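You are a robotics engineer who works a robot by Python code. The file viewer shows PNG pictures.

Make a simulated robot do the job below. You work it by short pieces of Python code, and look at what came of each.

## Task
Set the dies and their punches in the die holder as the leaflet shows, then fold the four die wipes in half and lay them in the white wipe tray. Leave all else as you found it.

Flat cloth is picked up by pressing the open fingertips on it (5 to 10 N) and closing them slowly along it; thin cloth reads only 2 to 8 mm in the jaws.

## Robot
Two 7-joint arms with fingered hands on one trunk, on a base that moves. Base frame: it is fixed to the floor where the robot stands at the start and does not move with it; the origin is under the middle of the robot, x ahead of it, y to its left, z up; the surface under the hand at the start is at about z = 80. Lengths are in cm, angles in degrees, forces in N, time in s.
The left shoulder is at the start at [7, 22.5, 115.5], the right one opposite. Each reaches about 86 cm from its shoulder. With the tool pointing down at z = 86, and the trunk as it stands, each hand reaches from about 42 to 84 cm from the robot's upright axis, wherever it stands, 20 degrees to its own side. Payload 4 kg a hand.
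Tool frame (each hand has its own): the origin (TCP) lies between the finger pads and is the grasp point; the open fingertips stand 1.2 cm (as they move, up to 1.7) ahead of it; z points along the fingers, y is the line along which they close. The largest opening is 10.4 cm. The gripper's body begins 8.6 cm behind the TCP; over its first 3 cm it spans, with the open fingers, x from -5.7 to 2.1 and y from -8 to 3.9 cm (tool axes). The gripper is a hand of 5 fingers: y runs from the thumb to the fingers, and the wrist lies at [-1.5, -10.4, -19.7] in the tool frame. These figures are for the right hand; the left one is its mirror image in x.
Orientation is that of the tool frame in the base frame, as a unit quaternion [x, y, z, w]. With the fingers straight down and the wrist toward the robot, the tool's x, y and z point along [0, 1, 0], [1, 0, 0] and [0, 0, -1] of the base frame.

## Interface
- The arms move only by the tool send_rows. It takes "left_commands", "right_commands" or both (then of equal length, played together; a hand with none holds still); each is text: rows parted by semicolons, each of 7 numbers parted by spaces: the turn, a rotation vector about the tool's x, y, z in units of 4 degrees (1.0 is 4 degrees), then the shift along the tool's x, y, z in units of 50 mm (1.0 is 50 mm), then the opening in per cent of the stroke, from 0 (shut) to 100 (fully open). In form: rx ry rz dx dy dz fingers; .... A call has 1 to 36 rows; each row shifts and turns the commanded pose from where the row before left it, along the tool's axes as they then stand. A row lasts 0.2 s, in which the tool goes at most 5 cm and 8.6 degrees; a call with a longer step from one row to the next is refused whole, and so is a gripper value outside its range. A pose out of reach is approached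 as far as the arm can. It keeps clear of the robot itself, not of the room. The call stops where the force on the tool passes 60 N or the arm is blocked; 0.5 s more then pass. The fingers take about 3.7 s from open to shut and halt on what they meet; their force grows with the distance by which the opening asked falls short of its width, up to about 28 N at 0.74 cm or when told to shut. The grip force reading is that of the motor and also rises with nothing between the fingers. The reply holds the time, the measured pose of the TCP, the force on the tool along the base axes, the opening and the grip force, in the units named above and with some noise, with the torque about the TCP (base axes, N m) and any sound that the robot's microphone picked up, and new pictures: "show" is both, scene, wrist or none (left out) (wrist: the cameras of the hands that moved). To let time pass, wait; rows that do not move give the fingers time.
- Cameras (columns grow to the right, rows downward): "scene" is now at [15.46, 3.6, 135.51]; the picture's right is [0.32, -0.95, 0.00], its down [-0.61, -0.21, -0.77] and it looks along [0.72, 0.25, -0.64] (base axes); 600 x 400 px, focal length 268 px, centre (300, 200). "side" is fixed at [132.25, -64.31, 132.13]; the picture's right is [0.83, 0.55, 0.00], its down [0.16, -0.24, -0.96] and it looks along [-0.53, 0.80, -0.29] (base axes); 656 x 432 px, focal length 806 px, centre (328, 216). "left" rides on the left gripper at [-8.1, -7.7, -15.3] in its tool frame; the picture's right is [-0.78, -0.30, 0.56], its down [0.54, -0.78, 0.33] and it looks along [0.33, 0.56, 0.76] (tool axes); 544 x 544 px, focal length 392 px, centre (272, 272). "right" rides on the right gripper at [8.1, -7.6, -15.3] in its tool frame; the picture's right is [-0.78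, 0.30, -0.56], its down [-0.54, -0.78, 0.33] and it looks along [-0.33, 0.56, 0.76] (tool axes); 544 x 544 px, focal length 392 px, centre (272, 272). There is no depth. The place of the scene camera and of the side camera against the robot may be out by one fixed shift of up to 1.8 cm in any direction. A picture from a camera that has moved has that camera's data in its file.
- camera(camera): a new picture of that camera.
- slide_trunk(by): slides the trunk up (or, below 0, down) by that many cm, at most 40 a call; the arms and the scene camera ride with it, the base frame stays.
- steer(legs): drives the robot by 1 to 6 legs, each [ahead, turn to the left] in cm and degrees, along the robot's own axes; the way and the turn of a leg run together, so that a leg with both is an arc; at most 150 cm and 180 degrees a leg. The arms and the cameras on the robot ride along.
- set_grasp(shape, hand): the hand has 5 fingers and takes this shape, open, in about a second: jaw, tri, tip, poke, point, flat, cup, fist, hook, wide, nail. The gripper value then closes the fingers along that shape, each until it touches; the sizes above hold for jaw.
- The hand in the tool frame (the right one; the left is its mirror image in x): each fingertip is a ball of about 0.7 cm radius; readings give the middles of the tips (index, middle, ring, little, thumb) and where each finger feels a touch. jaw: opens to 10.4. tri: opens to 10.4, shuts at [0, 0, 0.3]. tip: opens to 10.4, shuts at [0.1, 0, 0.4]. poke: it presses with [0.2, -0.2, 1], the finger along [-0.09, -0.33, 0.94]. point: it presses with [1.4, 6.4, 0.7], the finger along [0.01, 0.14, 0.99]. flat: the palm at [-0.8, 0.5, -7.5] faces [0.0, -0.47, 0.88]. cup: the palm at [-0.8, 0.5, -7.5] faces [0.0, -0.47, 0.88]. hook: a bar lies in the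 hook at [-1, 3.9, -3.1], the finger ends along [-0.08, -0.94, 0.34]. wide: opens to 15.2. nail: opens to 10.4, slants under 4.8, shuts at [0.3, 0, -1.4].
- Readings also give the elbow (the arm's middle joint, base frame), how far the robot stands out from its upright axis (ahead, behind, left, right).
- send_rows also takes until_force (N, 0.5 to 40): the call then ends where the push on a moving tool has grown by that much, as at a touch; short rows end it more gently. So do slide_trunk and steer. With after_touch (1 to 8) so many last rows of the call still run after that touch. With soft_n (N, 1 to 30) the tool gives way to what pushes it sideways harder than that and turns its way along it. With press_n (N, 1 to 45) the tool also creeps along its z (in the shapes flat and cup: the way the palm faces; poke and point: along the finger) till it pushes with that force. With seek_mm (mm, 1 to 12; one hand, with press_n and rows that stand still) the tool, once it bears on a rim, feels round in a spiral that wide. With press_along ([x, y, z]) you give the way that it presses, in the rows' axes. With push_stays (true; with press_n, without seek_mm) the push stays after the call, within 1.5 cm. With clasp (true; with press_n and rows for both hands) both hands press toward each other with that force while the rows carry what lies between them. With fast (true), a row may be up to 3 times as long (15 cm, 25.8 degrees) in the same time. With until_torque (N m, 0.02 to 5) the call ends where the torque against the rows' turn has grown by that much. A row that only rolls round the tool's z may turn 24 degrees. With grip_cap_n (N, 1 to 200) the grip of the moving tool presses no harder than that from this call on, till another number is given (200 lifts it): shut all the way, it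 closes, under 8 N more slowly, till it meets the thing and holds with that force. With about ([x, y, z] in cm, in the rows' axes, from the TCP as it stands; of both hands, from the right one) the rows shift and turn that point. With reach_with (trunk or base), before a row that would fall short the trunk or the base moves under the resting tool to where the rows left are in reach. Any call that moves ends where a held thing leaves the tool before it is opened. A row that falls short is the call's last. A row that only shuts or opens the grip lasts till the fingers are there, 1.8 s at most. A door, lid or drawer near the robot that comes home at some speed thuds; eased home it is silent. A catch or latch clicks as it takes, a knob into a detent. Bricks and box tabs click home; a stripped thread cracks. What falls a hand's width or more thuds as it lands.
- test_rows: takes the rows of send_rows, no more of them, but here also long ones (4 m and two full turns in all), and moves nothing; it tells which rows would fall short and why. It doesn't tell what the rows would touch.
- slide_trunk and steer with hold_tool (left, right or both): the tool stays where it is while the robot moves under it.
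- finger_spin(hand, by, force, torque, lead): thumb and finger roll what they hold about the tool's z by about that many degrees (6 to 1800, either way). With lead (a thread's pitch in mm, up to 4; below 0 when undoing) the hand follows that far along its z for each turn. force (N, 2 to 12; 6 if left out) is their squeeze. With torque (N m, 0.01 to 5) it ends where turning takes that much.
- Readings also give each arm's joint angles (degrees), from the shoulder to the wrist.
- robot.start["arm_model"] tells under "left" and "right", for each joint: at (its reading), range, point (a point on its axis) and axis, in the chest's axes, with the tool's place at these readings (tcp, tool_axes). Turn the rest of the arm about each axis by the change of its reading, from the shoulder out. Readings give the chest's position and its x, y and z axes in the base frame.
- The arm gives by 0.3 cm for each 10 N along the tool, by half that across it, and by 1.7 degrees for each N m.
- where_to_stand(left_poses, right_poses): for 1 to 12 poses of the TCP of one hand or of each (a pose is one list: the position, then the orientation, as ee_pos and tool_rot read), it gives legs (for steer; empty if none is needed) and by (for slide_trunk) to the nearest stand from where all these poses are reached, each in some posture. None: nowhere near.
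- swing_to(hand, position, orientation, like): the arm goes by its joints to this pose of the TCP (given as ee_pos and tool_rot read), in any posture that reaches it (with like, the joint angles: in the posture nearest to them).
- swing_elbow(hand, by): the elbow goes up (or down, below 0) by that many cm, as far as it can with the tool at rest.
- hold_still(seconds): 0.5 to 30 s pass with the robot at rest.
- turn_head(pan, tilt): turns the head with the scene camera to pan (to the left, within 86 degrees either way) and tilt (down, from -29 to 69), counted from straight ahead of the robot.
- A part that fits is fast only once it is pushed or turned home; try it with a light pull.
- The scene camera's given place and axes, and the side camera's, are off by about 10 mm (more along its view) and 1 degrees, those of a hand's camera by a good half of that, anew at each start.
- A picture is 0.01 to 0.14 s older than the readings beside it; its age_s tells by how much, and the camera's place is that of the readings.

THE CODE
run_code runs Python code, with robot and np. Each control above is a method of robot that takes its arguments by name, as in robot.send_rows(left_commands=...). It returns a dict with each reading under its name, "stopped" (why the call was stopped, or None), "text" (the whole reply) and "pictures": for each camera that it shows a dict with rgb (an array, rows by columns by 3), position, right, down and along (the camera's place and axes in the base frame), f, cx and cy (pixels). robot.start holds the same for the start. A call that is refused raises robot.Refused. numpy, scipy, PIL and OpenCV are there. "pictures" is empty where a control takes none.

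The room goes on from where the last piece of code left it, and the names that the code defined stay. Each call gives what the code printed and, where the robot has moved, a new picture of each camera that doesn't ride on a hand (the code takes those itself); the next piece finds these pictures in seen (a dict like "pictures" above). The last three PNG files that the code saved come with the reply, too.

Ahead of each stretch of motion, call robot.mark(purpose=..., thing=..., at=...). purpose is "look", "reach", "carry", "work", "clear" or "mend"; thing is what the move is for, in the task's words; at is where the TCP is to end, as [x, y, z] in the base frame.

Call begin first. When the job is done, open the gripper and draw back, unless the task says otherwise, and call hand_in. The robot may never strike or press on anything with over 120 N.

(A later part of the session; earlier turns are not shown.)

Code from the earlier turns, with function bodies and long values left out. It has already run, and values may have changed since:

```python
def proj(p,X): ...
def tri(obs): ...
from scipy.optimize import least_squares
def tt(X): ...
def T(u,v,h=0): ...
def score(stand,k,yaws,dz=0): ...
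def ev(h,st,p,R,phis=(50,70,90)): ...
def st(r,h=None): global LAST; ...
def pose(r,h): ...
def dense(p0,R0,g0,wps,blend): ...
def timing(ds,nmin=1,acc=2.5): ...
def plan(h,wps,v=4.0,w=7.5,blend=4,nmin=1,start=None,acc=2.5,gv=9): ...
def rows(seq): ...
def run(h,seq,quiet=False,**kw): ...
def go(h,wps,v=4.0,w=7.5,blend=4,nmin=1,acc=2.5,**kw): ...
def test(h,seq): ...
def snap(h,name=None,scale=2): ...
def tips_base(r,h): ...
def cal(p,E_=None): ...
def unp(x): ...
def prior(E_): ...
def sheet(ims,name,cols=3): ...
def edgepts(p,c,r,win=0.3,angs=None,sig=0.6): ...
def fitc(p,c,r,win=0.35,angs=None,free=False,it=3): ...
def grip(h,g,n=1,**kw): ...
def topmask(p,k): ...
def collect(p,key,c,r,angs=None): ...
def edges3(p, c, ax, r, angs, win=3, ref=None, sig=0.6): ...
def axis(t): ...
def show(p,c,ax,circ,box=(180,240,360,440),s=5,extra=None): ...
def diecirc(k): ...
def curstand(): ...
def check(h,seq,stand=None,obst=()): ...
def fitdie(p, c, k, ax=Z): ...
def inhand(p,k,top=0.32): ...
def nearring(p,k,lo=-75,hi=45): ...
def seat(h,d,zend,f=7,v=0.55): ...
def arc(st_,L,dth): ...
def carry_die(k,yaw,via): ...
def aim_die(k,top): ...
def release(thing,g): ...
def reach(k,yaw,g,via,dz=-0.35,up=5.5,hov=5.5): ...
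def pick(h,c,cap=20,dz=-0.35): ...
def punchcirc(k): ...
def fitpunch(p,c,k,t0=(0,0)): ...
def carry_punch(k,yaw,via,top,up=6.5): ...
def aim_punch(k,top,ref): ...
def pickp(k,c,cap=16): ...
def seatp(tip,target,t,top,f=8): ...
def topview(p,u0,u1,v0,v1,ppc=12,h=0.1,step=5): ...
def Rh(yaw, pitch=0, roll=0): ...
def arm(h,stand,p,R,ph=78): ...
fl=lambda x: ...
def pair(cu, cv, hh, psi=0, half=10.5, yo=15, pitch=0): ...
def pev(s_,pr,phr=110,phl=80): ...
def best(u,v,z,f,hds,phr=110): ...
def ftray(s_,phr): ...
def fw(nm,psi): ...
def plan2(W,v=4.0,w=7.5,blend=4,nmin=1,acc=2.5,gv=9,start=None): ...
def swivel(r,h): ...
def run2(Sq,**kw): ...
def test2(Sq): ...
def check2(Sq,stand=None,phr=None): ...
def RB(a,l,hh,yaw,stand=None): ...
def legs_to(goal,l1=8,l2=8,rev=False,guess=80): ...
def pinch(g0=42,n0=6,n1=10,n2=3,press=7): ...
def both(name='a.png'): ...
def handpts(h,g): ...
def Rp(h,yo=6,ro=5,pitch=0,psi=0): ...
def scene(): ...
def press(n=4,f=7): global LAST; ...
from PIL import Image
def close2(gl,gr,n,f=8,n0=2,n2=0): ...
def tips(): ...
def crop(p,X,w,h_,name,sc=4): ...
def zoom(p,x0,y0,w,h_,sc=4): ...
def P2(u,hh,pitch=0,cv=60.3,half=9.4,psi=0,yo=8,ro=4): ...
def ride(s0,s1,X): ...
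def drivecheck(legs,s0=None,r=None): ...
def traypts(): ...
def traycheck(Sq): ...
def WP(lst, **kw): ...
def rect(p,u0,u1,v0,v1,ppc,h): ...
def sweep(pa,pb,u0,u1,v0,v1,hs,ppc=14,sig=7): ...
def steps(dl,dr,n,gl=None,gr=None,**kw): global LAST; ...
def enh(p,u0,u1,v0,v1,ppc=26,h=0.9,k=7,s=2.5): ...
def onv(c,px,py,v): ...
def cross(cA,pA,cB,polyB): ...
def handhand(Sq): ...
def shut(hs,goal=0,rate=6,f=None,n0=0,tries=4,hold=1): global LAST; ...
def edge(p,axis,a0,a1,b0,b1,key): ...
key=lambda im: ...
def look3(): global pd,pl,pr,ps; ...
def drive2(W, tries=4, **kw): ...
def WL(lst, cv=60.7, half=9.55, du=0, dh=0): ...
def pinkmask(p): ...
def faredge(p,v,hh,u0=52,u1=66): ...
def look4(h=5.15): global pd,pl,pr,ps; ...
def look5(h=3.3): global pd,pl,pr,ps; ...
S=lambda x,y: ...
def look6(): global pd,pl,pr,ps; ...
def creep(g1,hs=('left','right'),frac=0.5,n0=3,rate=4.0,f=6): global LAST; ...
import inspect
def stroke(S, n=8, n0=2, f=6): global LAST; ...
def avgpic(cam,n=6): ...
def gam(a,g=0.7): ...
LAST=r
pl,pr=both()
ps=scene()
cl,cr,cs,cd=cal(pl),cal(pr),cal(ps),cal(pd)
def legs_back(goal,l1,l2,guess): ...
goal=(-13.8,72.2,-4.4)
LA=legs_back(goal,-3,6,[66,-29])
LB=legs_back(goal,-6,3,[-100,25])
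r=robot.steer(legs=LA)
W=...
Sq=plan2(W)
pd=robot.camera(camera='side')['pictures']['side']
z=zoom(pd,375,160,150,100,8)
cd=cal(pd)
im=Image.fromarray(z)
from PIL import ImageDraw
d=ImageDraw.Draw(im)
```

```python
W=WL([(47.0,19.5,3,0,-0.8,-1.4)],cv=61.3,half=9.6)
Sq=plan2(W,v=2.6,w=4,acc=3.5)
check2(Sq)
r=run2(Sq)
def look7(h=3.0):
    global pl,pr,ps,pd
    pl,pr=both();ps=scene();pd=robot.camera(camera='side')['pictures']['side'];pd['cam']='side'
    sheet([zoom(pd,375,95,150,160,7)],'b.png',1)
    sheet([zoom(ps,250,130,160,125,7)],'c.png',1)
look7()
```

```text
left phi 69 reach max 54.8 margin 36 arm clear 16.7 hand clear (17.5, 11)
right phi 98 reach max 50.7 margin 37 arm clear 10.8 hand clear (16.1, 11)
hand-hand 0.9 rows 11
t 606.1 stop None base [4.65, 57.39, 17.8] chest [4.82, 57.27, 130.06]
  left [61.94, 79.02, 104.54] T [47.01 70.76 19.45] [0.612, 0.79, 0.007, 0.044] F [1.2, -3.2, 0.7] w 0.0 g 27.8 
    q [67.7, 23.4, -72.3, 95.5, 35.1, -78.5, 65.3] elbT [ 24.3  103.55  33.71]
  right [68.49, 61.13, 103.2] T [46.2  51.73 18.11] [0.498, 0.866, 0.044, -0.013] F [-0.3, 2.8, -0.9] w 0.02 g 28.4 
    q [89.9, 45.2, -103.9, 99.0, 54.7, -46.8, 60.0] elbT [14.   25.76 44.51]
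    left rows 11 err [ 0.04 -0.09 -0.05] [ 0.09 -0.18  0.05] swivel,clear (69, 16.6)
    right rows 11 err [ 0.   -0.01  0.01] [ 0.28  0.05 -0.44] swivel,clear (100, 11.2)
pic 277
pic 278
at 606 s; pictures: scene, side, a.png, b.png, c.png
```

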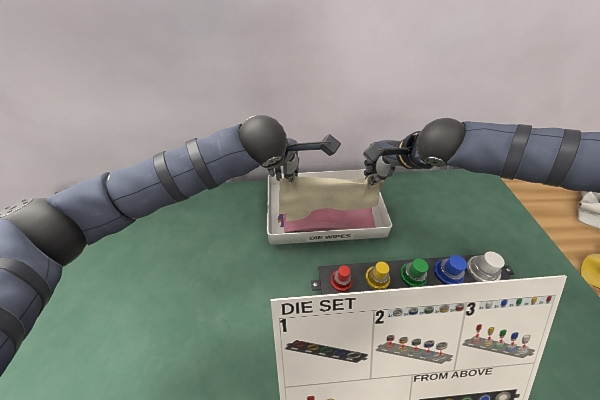

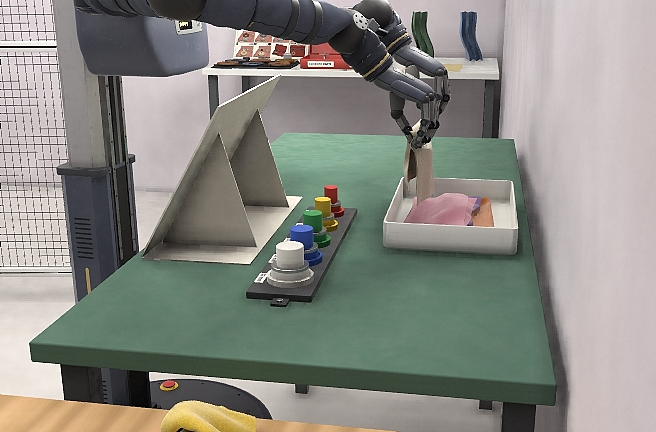

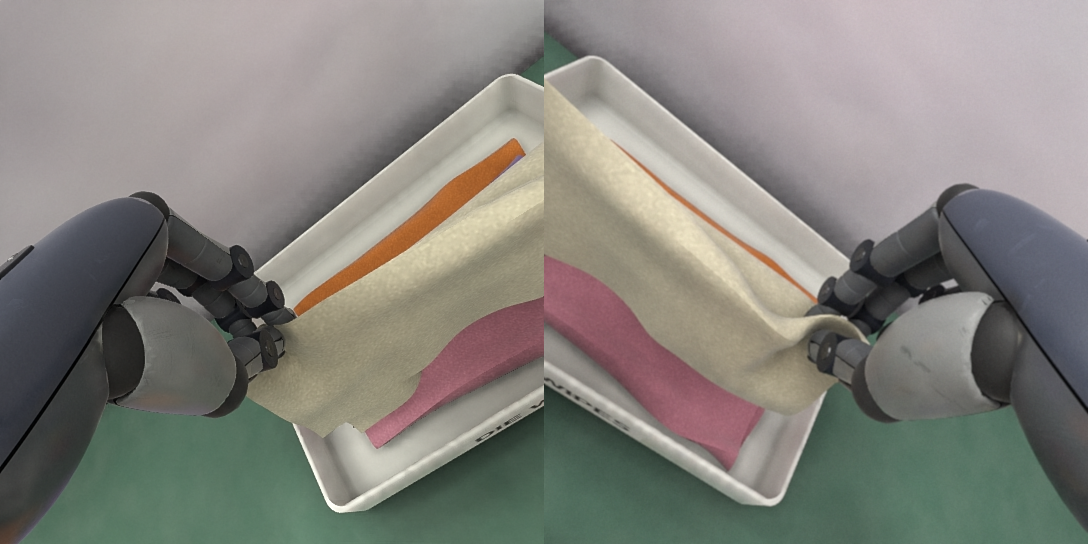

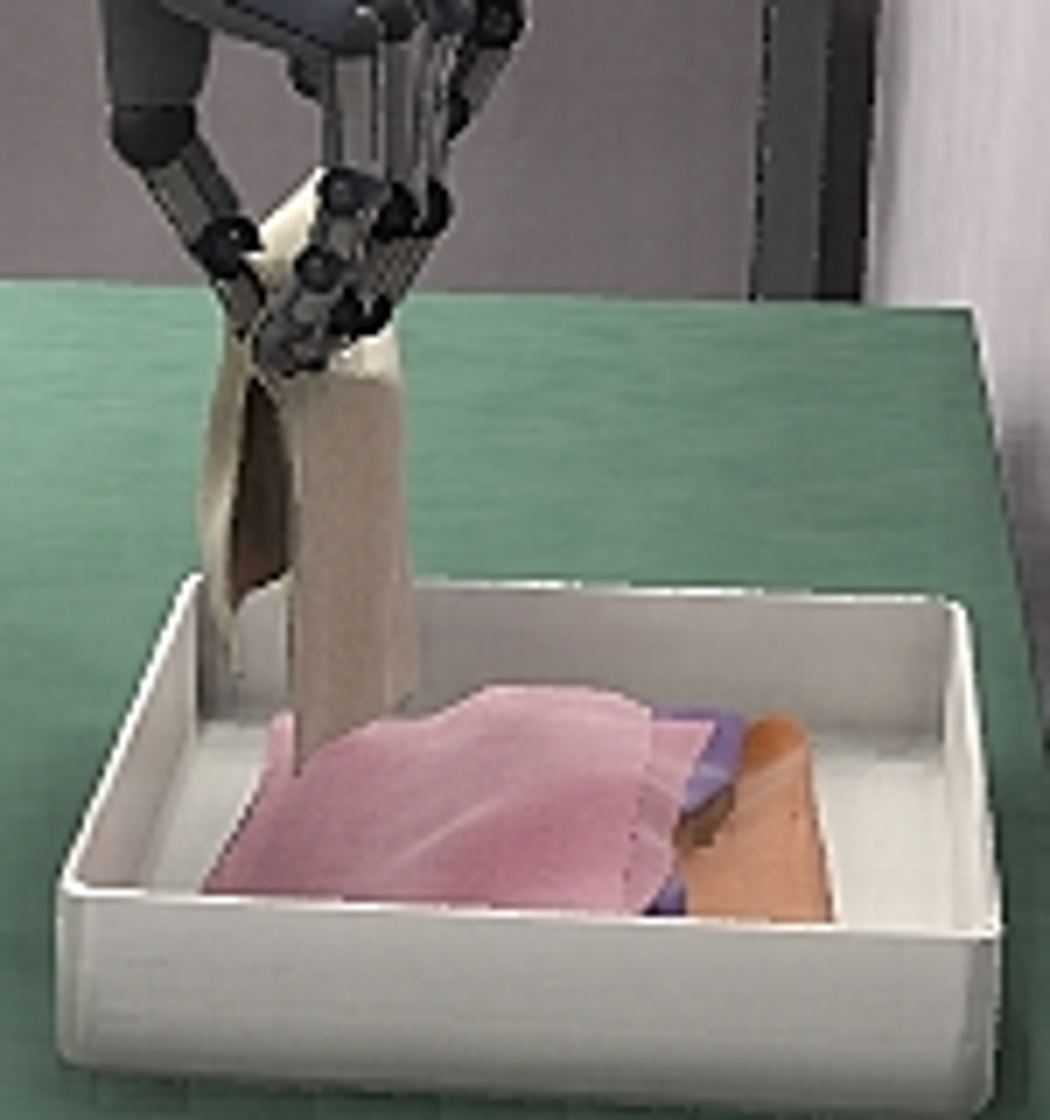

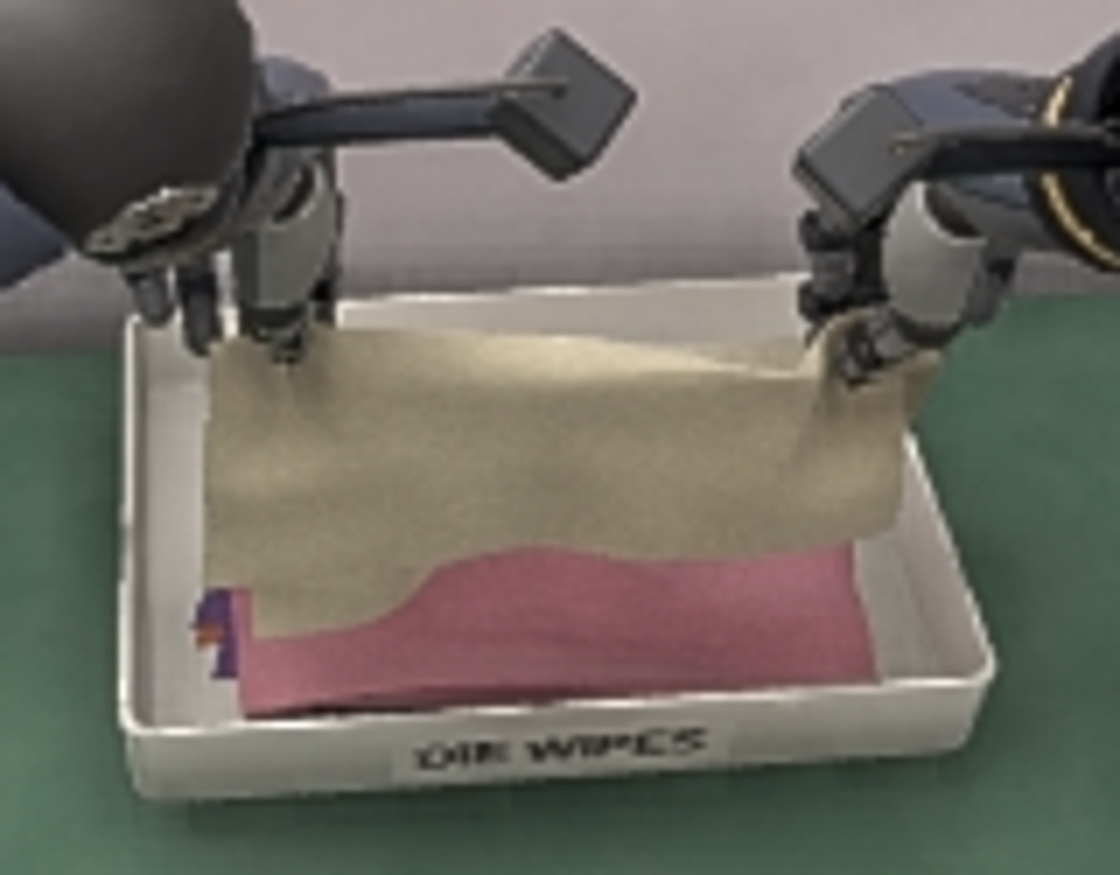

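```python
S1=[(48.0,15.0,2,0,-3.0,-0.75),(48.3,14.0,2,0,-2.9,-0.75),(49.9,11.6,1,0,-0.7,-0.75),(54.0,9.5,0,0,-0.5,-0.7)]
S2=[(56.7,6.5,0,0,-0.8,-0.4),(57.8,4.6,0,0,-0.9,-0.1)]
S3=[(58.6,4.8,0,14,-0.9,-0.1),(60.6,6.2,0,28,-0.6,0),(60.8,12,0,30,0,0)]
Sq=plan2(WL(S1+S2+S3,cv=61.3,half=9.6),v=1.5,blend=1.0);check2(Sq);traycheck(Sq);
Sq=plan2(WL(S1,cv=61.3,half=9.6),v=1.1,blend=1.0,acc=2.5);check2(Sq);traycheck(Sq);test2(Sq)
for a,b in zip(Sq['left'],Sq['right']): print(tt(a[0]),tt(b[0]))
```

```text
left phi 69 reach max 62.0 margin 26 arm clear 14.5 hand clear (16.9, 4)
right phi 100 reach max 61.7 margin 37 arm clear 4.9 hand clear (13.9, 5)
hand-hand 1.2 rows 24
left tray clear (0.5, 19)
right tray clear (0.9, 19)
left phi 69 reach max 55.3 margin 36 arm clear 15.6 hand clear (16.8, 6)
right phi 100 reach max 54.9 margin 42 arm clear 7.4 hand clear (13.8, 6)
hand-hand 1.2 rows 16
left tray clear (4.5, 16)
right tray clear (4.4, 16)
every row is in reach
[47.01 70.76 19.45] [46.2  51.73 18.11]
[47.05 70.76 19.24] [46.14 51.73 17.93]
[47.2  70.77 18.6 ] [45.97 51.75 17.37]
[47.43 70.77 17.53] [45.68 51.77 16.45]
[47.67 70.77 16.47] [45.4  51.79 15.52]
[47.91 70.77 15.4 ] [45.15 51.81 14.61]
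[48.2  70.78 14.36] [45.27 51.82 13.61]
[48.59 70.8  13.58] [46.03 51.8  12.86]
[48.95 70.82 13.02] [46.95 51.78 12.27]
[49.34 70.85 12.44] [47.87 51.75 11.69]
[49.77 70.87 11.9 ] [48.8  51.73 11.11]
[50.44 70.89 11.34] [49.76 51.71 10.59]
[51.37 70.89 10.85] [50.74 51.71 10.12]
[52.31 70.89 10.37] [51.73 51.71  9.65]
[53.25 70.89  9.88] [52.71 51.71  9.18]
[53.81 70.89  9.6 ] [53.3  51.71  8.89]
[54.   70.89  9.5 ] [53.5  51.71  8.8 ]
at 606 s; pictures: scene, side
```

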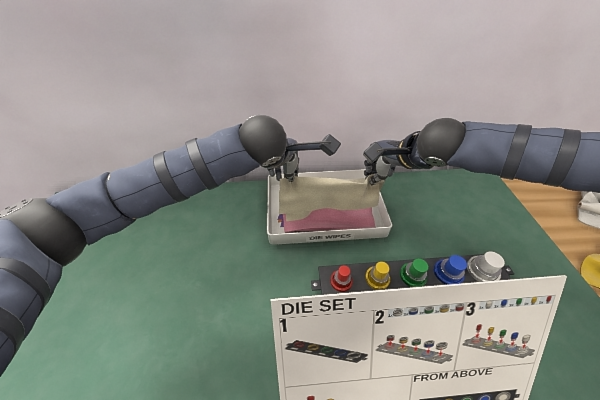

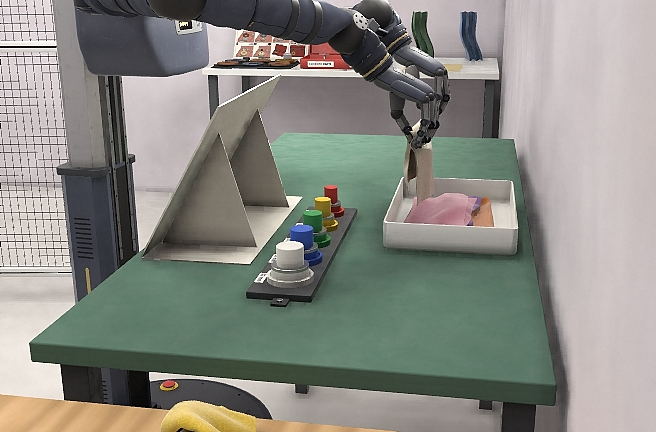

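```python
robot.mark(purpose='carry',thing='cream die wipe',at=[float(x) for x in T(56.9,51.7,4.5)])
r=run2(Sq)
look7()
sheet([topview(pl,40,66,43,79,16,h=2),topview(pr,40,66,43,79,16,h=2),topview(ps,40,66,43,79,16,h=2)],'c.png',3)
```

```text
t 609.9 stop None base [4.65, 57.39, 17.8] chest [4.83, 57.25, 130.11]
  left [68.32, 81.69, 94.6] T [53.92 70.78  9.51] [0.613, 0.789, -0.019, 0.029] F [1.0, -3.5, -0.8] w 0.0 g 27.7 
    q [63.7, 15.5, -74.3, 68.0, 36.6, -60.4, 54.9] elbT [24.2  99.15 31.21]
  right [75.22, 63.86, 93.82] T [53.46 51.67  8.73] [0.493, 0.87, 0.02, -0.027] F [-1.0, 2.6, -1.8] w 0.02 g 27.7 
    q [81.6, 30.4, -107.2, 69.4, 66.4, -34.3, 44.5] elbT [18.91 32.38 40.11]
    left rows 16 err [-0.03 -0.13  0.01] [-0.06  0.23 -0.23] swivel,clear (69, 16.9)
    right rows 16 err [-0.02 -0.05 -0.07] [-0.17  0.    0.39] swivel,clear (104, 8.4)
pic 279
pic 280
at 610 s; pictures: scene, side, a.png, b.png, c.png
```

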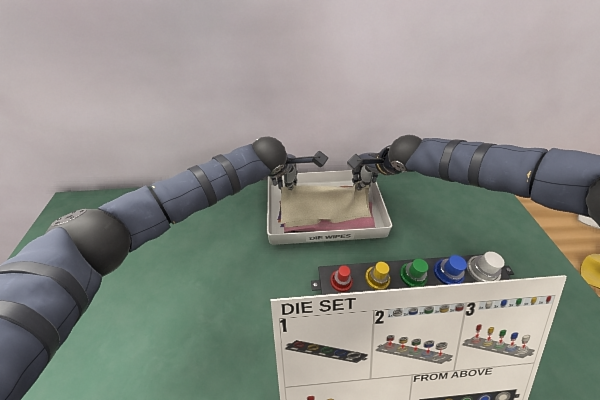

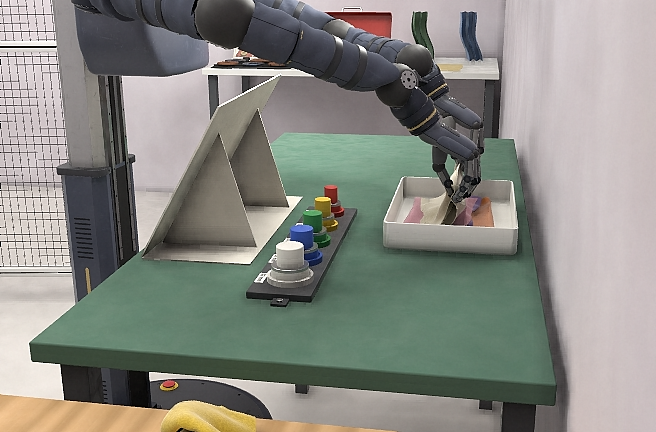

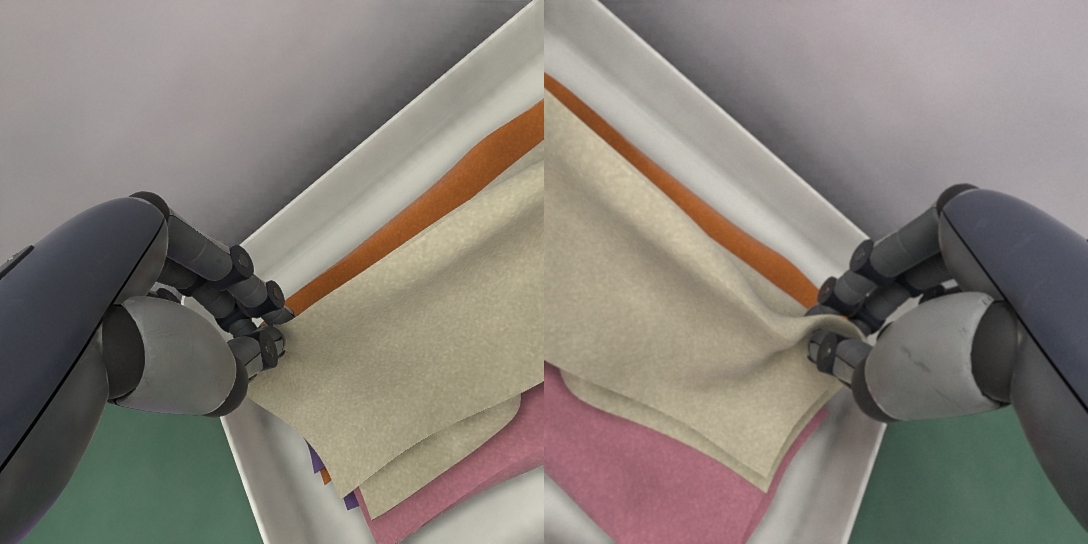

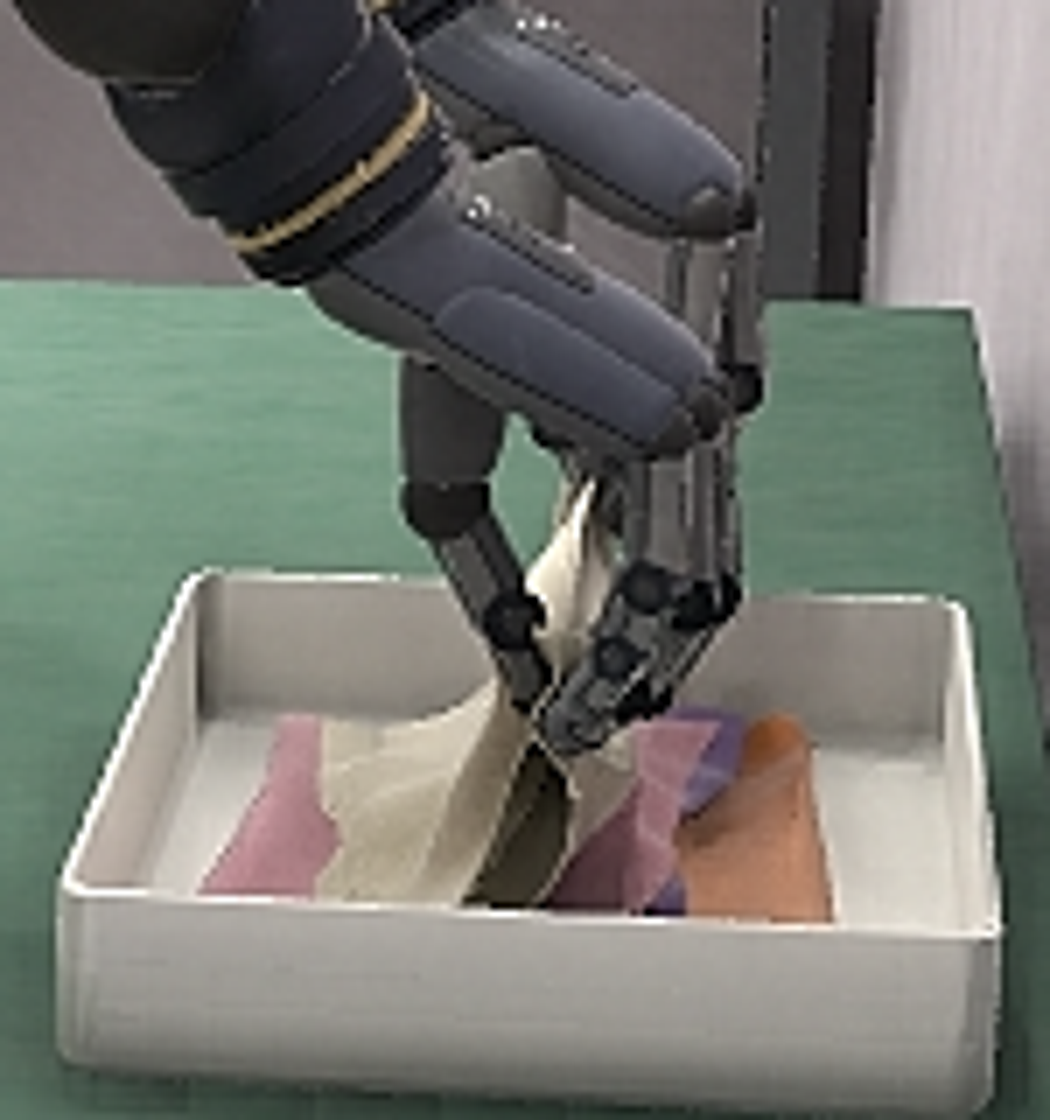

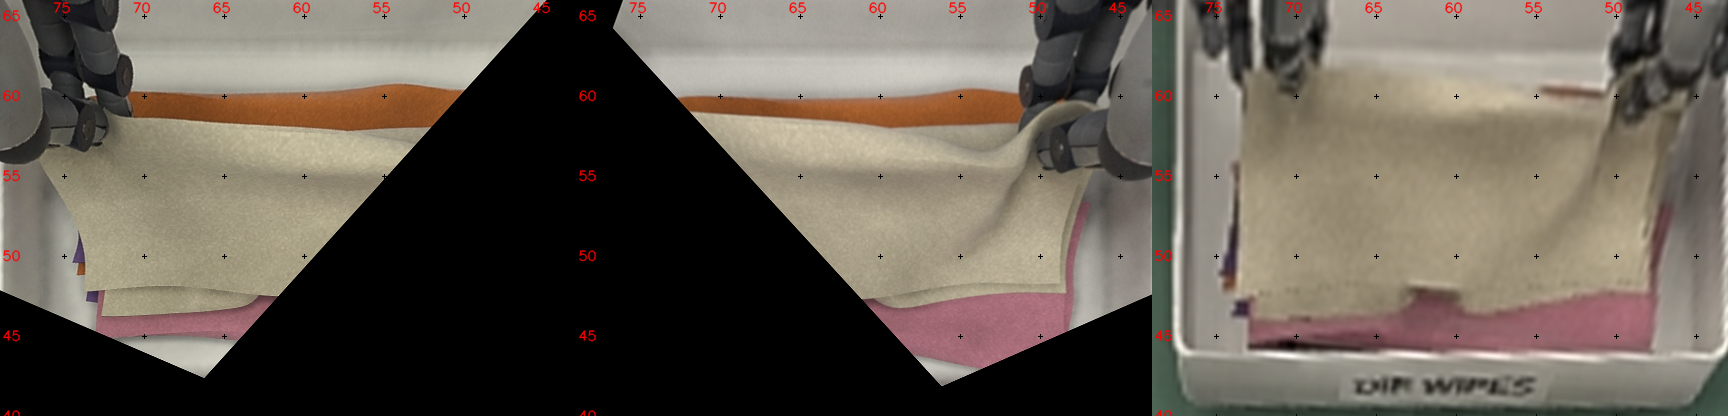

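```python
S2=[(56.6,6.6,0,0,-0.6,-0.5),(57.6,4.5,0,0,-0.7,-0.2)]
Sq=plan2(WL(S2,cv=61.3,half=9.6),v=1.1,blend=1.0,acc=2.5);traycheck(Sq)
r=run2(Sq)
look7()
sheet([topview(pl,40,66,43,79,16,h=2.5),topview(pr,40,66,43,79,16,h=2.5),topview(ps,40,66,43,79,16,h=2.5)],'c.png',3)
```

```text
left tray clear (1.1, 8)
right tray clear (1.6, 8)
t 612.0 stop None base [4.65, 57.39, 17.8] chest [4.82, 57.24, 130.11]
  left [71.63, 83.24, 89.6] T [57.57 70.95  4.51] [0.61, 0.792, -0.017, 0.031] F [-0.3, -4.8, 1.2] w 0.0 g 27.7 
    q [62.2, 8.0, -73.9, 48.6, 37.5, -49.1, 47.9] elbT [24.06 94.88 30.11]
  right [78.37, 65.21, 89.43] T [56.89 51.71  4.34] [0.497, 0.867, 0.02, -0.029] F [-0.3, 2.9, -0.1] w 0.02 g 28.1 
    q [75.1, 21.7, -104.3, 50.6, 75.9, -29.9, 30.4] elbT [20.43 36.84 36.41]
    left rows 9 err [-0.05  0.04  0.01] [-0.02 -0.08  0.26] swivel,clear (68, 15.5)
    right rows 9 err [-0.01 -0.    0.04] [-0.06  0.22 -0.17] swivel,clear (102, 5.3)
pic 281
pic 282
at 612 s; pictures: scene, side, a.png, b.png, c.png
```

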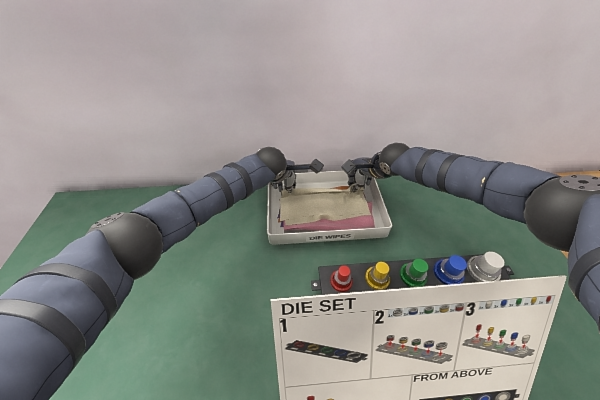

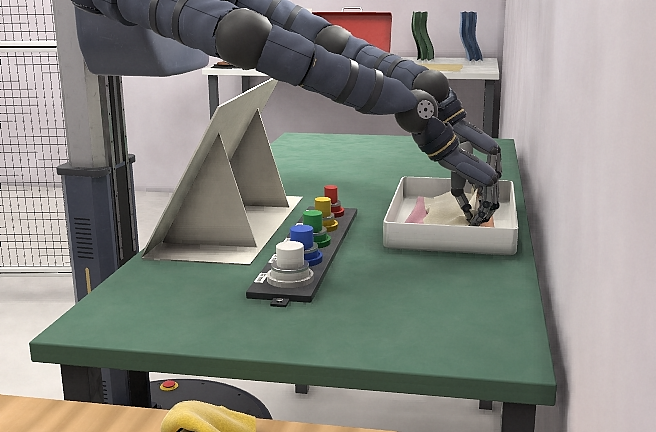

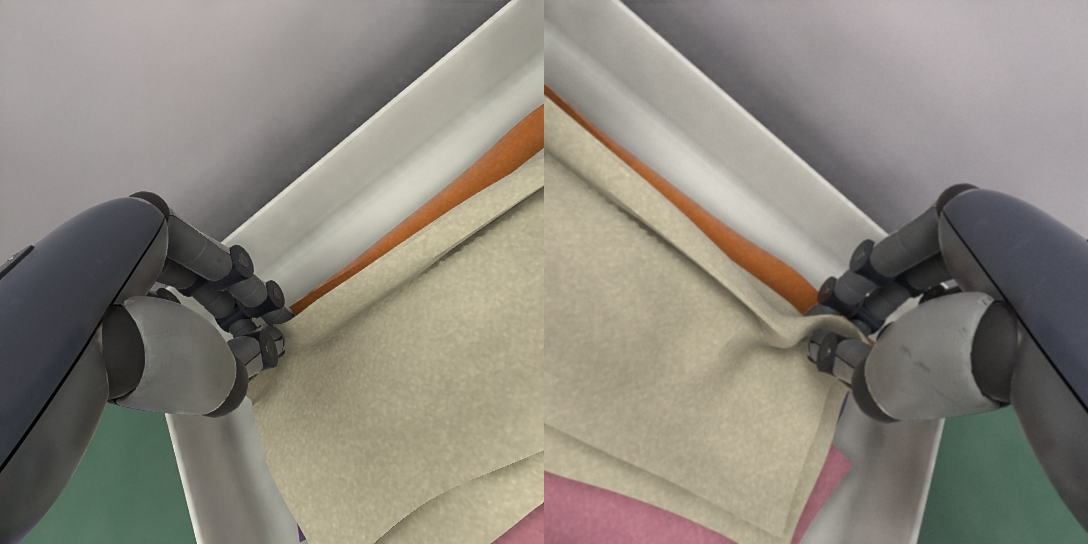

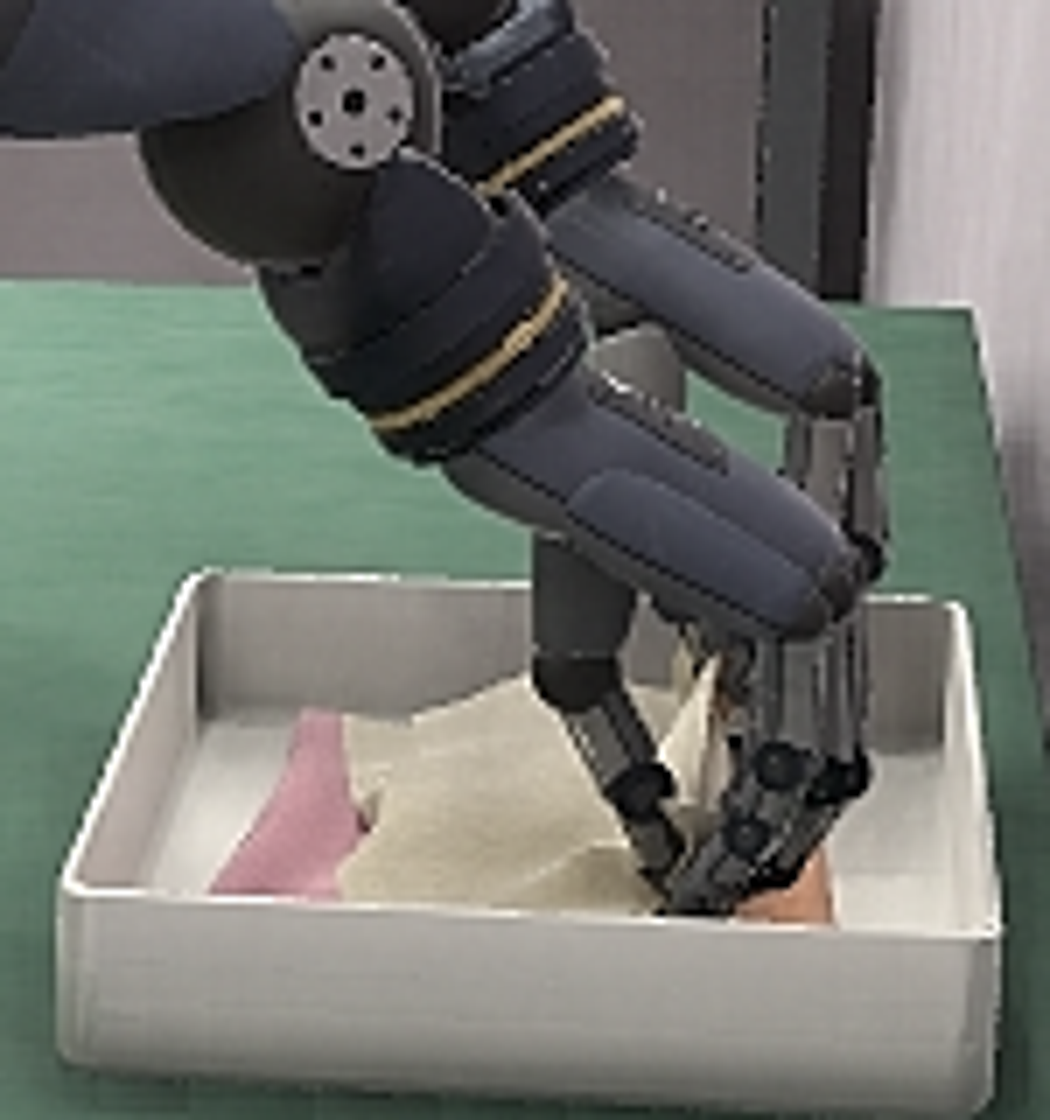

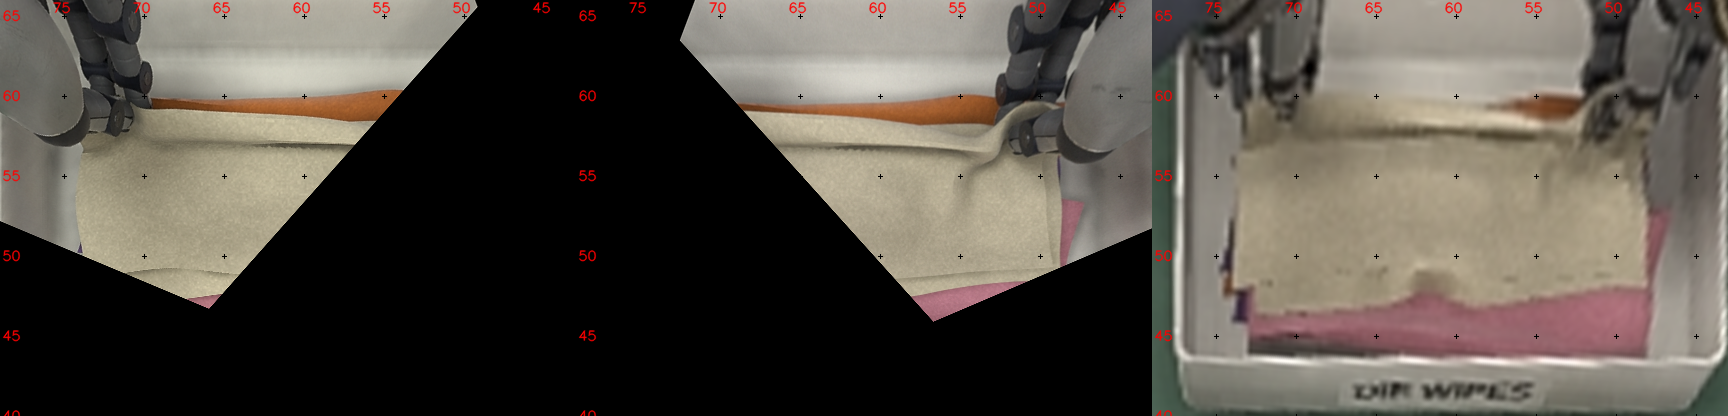

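```python
S3=[(57.9,4.4,0,8,-0.7,-0.2),(59.1,4.4,0,15,-0.4,-0.3),(60.5,4.9,0,21,0,-0.4),(60.5,8.5,0,24,0,0),(54,19,2,40,0,0)]
W=WL(S3,cv=61.3,half=9.6)
Sq=plan2(W,v=1.6,gv=4,blend=1.0,acc=2.5);traycheck(Sq);check2(Sq);test2(Sq)
for a,b in zip(Sq['left'],Sq['right']): print(tt(a[0]),tt(b[0]),round(a[2]))
```

```text
left tray clear (0.3, 7)
right tray clear (0.2, 7)
left phi 68 reach max 62.2 margin 25 arm clear 13.9 hand clear (23.9, 18)
right phi 102 reach max 62.6 margin 30 arm clear 4.9 hand clear (23.9, 18)
hand-hand 1.2 rows 18
every row is in reach
[57.57 70.95  4.51] [56.89 51.71  4.34] 0
[57.61 70.94  4.5 ] [56.92 51.71  4.33] 1
[57.7  70.93  4.47] [57.01 51.71  4.29] 3
[57.93 70.9   4.42] [57.25 51.71  4.22] 7
[58.42 70.89  4.4 ] [57.85 51.71  4.16] 11
[59.12 70.9   4.46] [58.72 51.7   4.16] 15
[59.99 70.9   4.74] [59.84 51.7   4.38] 19
[60.49 70.9   5.7 ] [60.5  51.7   5.38] 22
[60.5  70.9   7.11] [60.5  51.7   6.95] 23
[60.35 70.9   8.51] [60.35 51.7   8.51] 24
[59.63 70.9   9.9 ] [59.63 51.7   9.9 ] 26
[58.8  70.9  11.24] [58.8  51.7  11.24] 28
[57.98 70.9  12.58] [57.98 51.7  12.58] 30
[57.15 70.9  13.92] [57.15 51.7  13.92] 32
[56.32 70.9  15.25] [56.32 51.7  15.25] 34
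[55.49 70.9  16.59] [55.49 51.7  16.59] 36
[54.66 70.9  17.93] [54.66 51.7  17.93] 38
[54.17 70.9  18.73] [54.17 51.7  18.73] 40
[54.  70.9 19. ] [54.  51.7 19. ] 40
at 612 s; pictures: scene, side
```

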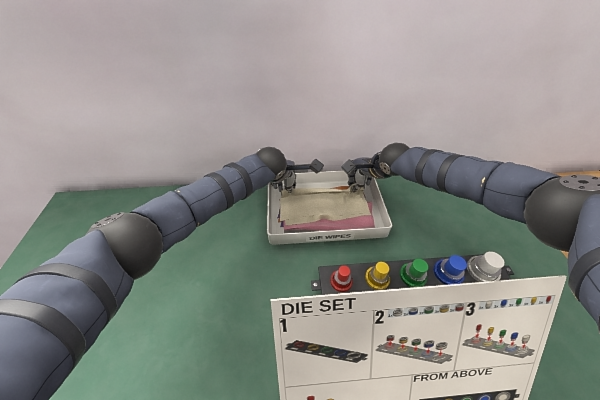

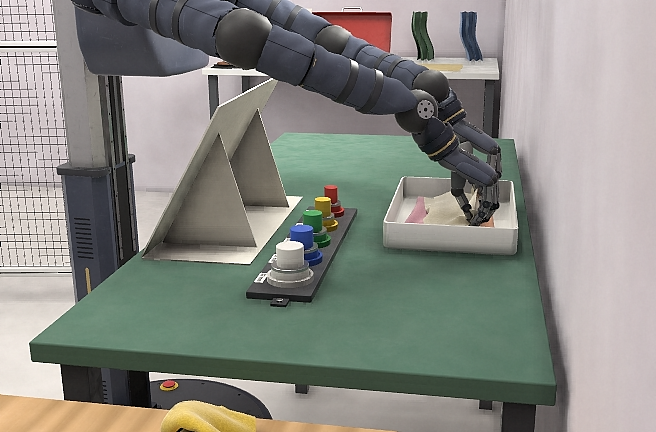

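```python
S3=[(57.9,4.4,0,8,-0.7,-0.2),(59.0,4.4,0,14,-0.4,-0.3),(60.3,4.8,0,19,0,-0.4),(60.3,8.5,0,23,0,0),(58,13,0,30,0,0)]
W=WL(S3,cv=61.3,half=9.6)
Sq=plan2(W,v=1.4,gv=3.5,blend=1.0,acc=2.5);traycheck(Sq)
robot.mark(purpose='clear',thing='cream die wipe',at=[float(x) for x in T(58,51.7,13)])
r=run2(Sq)
look5(3.3)
```

```text
left tray clear (0.7, 7)
right tray clear (0.6, 8)
t 615.6 stop None base [4.65, 57.39, 17.8] chest [4.83, 57.25, 130.12]
  left [72.06, 83.46, 98.14] T [58.05 70.99 13.05] [0.613, 0.79, -0.017, 0.03] F [1.9, -1.2, -0.1] w 3.04 g 0.1 
    q [68.6, 11.7, -72.3, 57.8, 41.8, -59.0, 47.3] elbT [25.53 96.87 33.71]
  right [79.42, 65.57, 98.1] T [58.   51.64 13.01] [0.496, 0.867, 0.024, -0.026] F [0.7, -0.2, -2.7] w 3.07 g 0.0 
    q [83.8, 25.1, -103.7, 57.7, 78.2, -37.2, 31.3] elbT [20.56 35.05 41.31]
    left rows 15 err [0.02 0.1  0.05] [ 0.05  0.   -0.15] swivel,clear (69, 18.4)
    right rows 15 err [ 0.02 -0.06  0.01] [ 0.17 -0.31 -0.09] swivel,clear (102, 9.9)
pic 283
pic 284
at 616 s; pictures: scene, side, a.png, b.png, c.png
```

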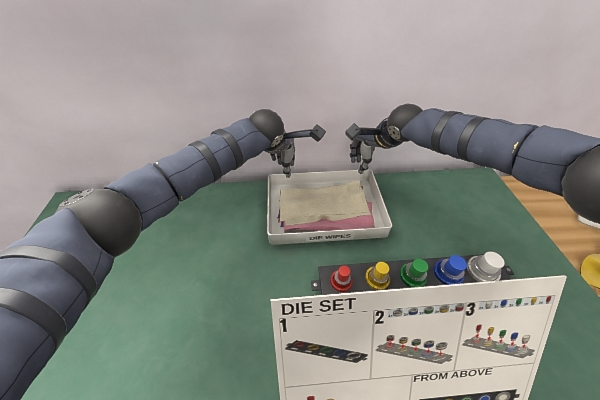

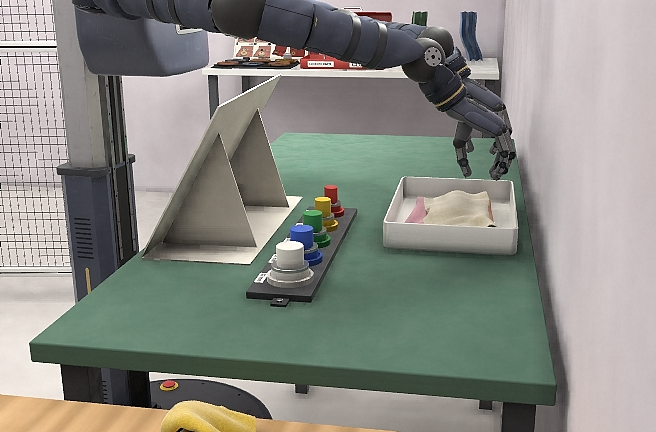

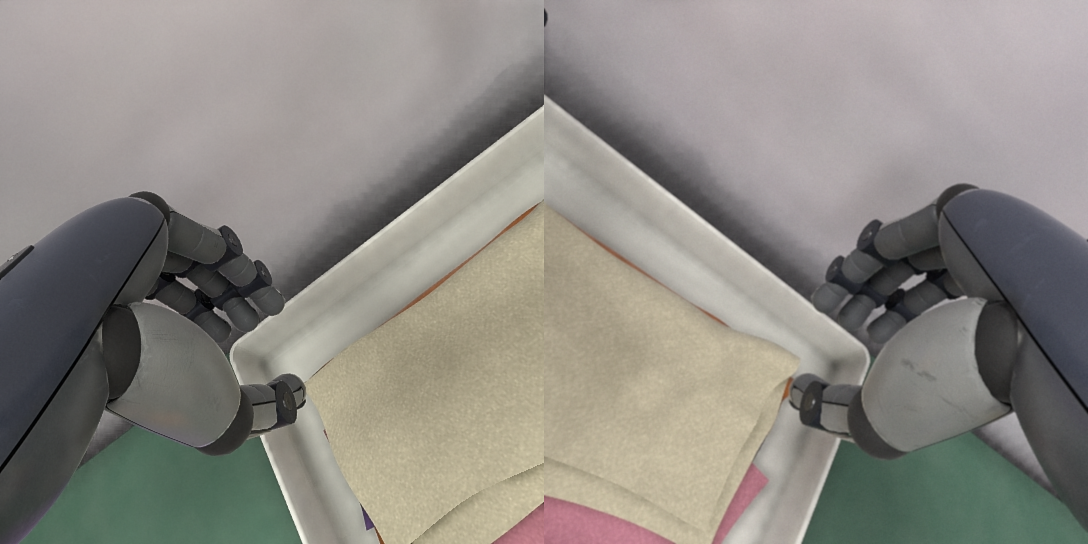

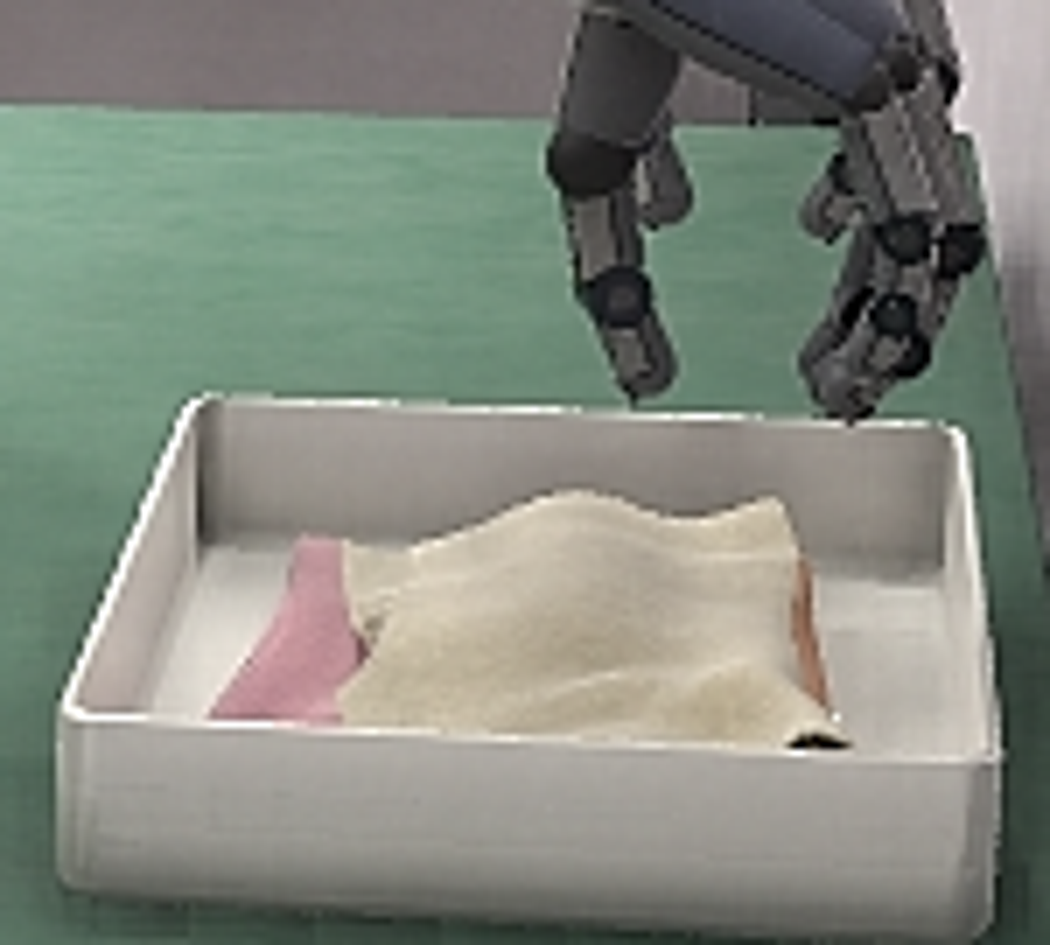

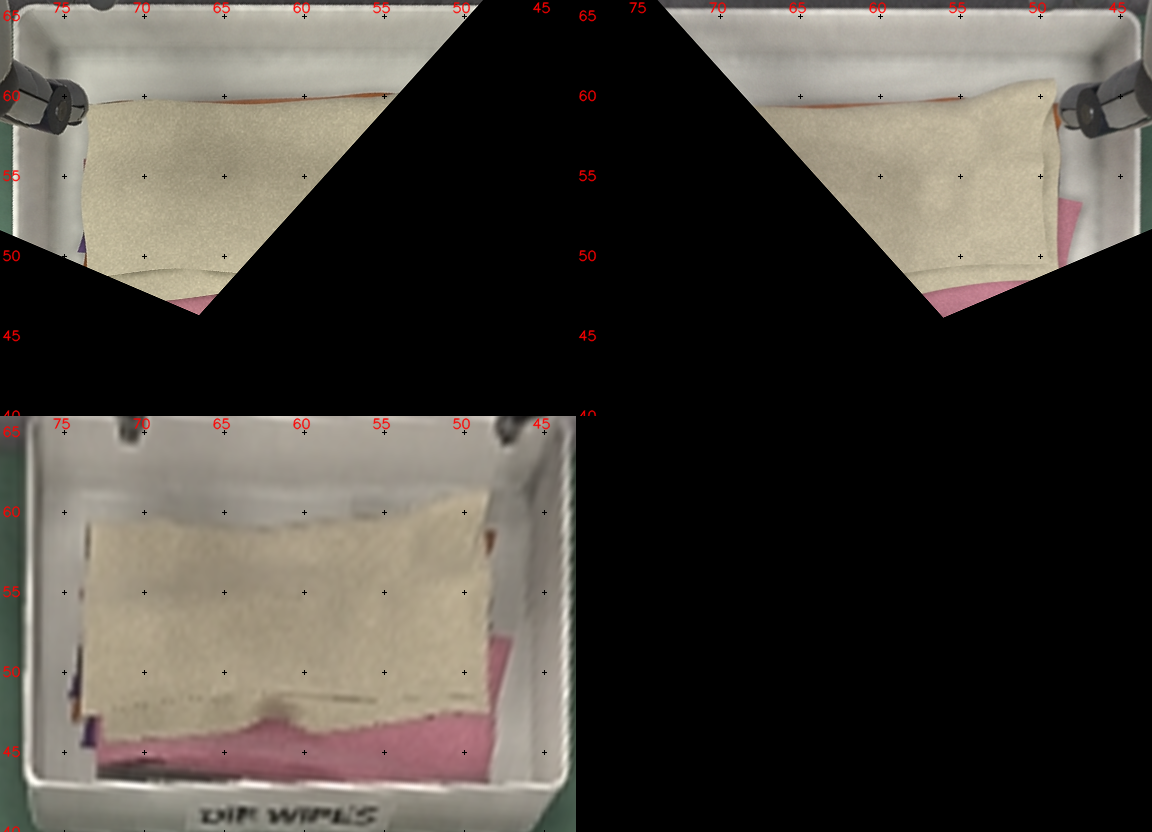

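```python
W={'left':[(T(52,73,21),Rp('left',8,4,6),70),(T(44,78,28),Rp('left',8,4,14),100)],'right':[(T(52,49.5,21),Rp('right',8,4,6),70),(T(44,45,28),Rp('right',8,4,14),100)]}
Sq=plan2(W,v=3.0,gv=7,blend=4,acc=3);check2(Sq);traycheck(Sq)
t=robot.test_rows(**{h+'_commands':rows(s_) for h,s_ in Sq.items()})['text'];print(t[:200])
if t.startswith('every row'):
    robot.mark(purpose='clear',thing='white wipe tray',at=[float(x) for x in T(44,45,28)])
    r=run2(Sq)
    look5(2.5)
```

```text
left phi 69 reach max 58.0 margin 27 arm clear 18.4 hand clear (17.9, 13)
right phi 102 reach max 58.0 margin 32 arm clear 9.8 hand clear (17.0, 13)
hand-hand 1.4 rows 14
left tray clear (7.3, 0)
right tray clear (7.3, 0)
every row is in reach
left fingertips at the last pose, as now bent (base frame): [[58.7, 84.5, 113.3], [58.3, 86.1, 113.2], [57.9, 87.7, 113.6], [57.4, 89.3, 114.7], [54.3, 84.0, 112.2]]
right finger
t 618.8 stop None base [4.65, 57.4, 17.8] chest [4.83, 57.25, 130.06]
  left [56.44, 84.57, 113.03] T [44.05 78.   27.94] [0.609, 0.783, 0.086, 0.089] F [1.9, -1.6, -0.9] w 9.81 g 0.1 
    q [71.1, 38.2, -68.7, 116.7, 33.7, -83.6, 67.6] elbT [ 21.82 111.4   36.91]
  right [69.06, 54.14, 113.09] T [44.05 45.05 28.  ] [0.487, 0.865, 0.117, 0.046] F [2.2, 0.3, -2.8] w 10.0 g 0.0 
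    q [101.5, 61.2, -105.1, 111.4, 54.3, -44.5, 55.6] elbT [ 6.35 20.38 48.01]
    left rows 14 err [ 0.05  0.02 -0.06] [-0.15  0.31  0.19] swivel,clear (73, 19.1)
    right rows 14 err [0.02 0.07 0.  ] [-0.02  0.13  0.22] swivel,clear (98, 15.0)
pic 285
pic 286
at 619 s; pictures: scene, side, a.png, b.png, c.png
```

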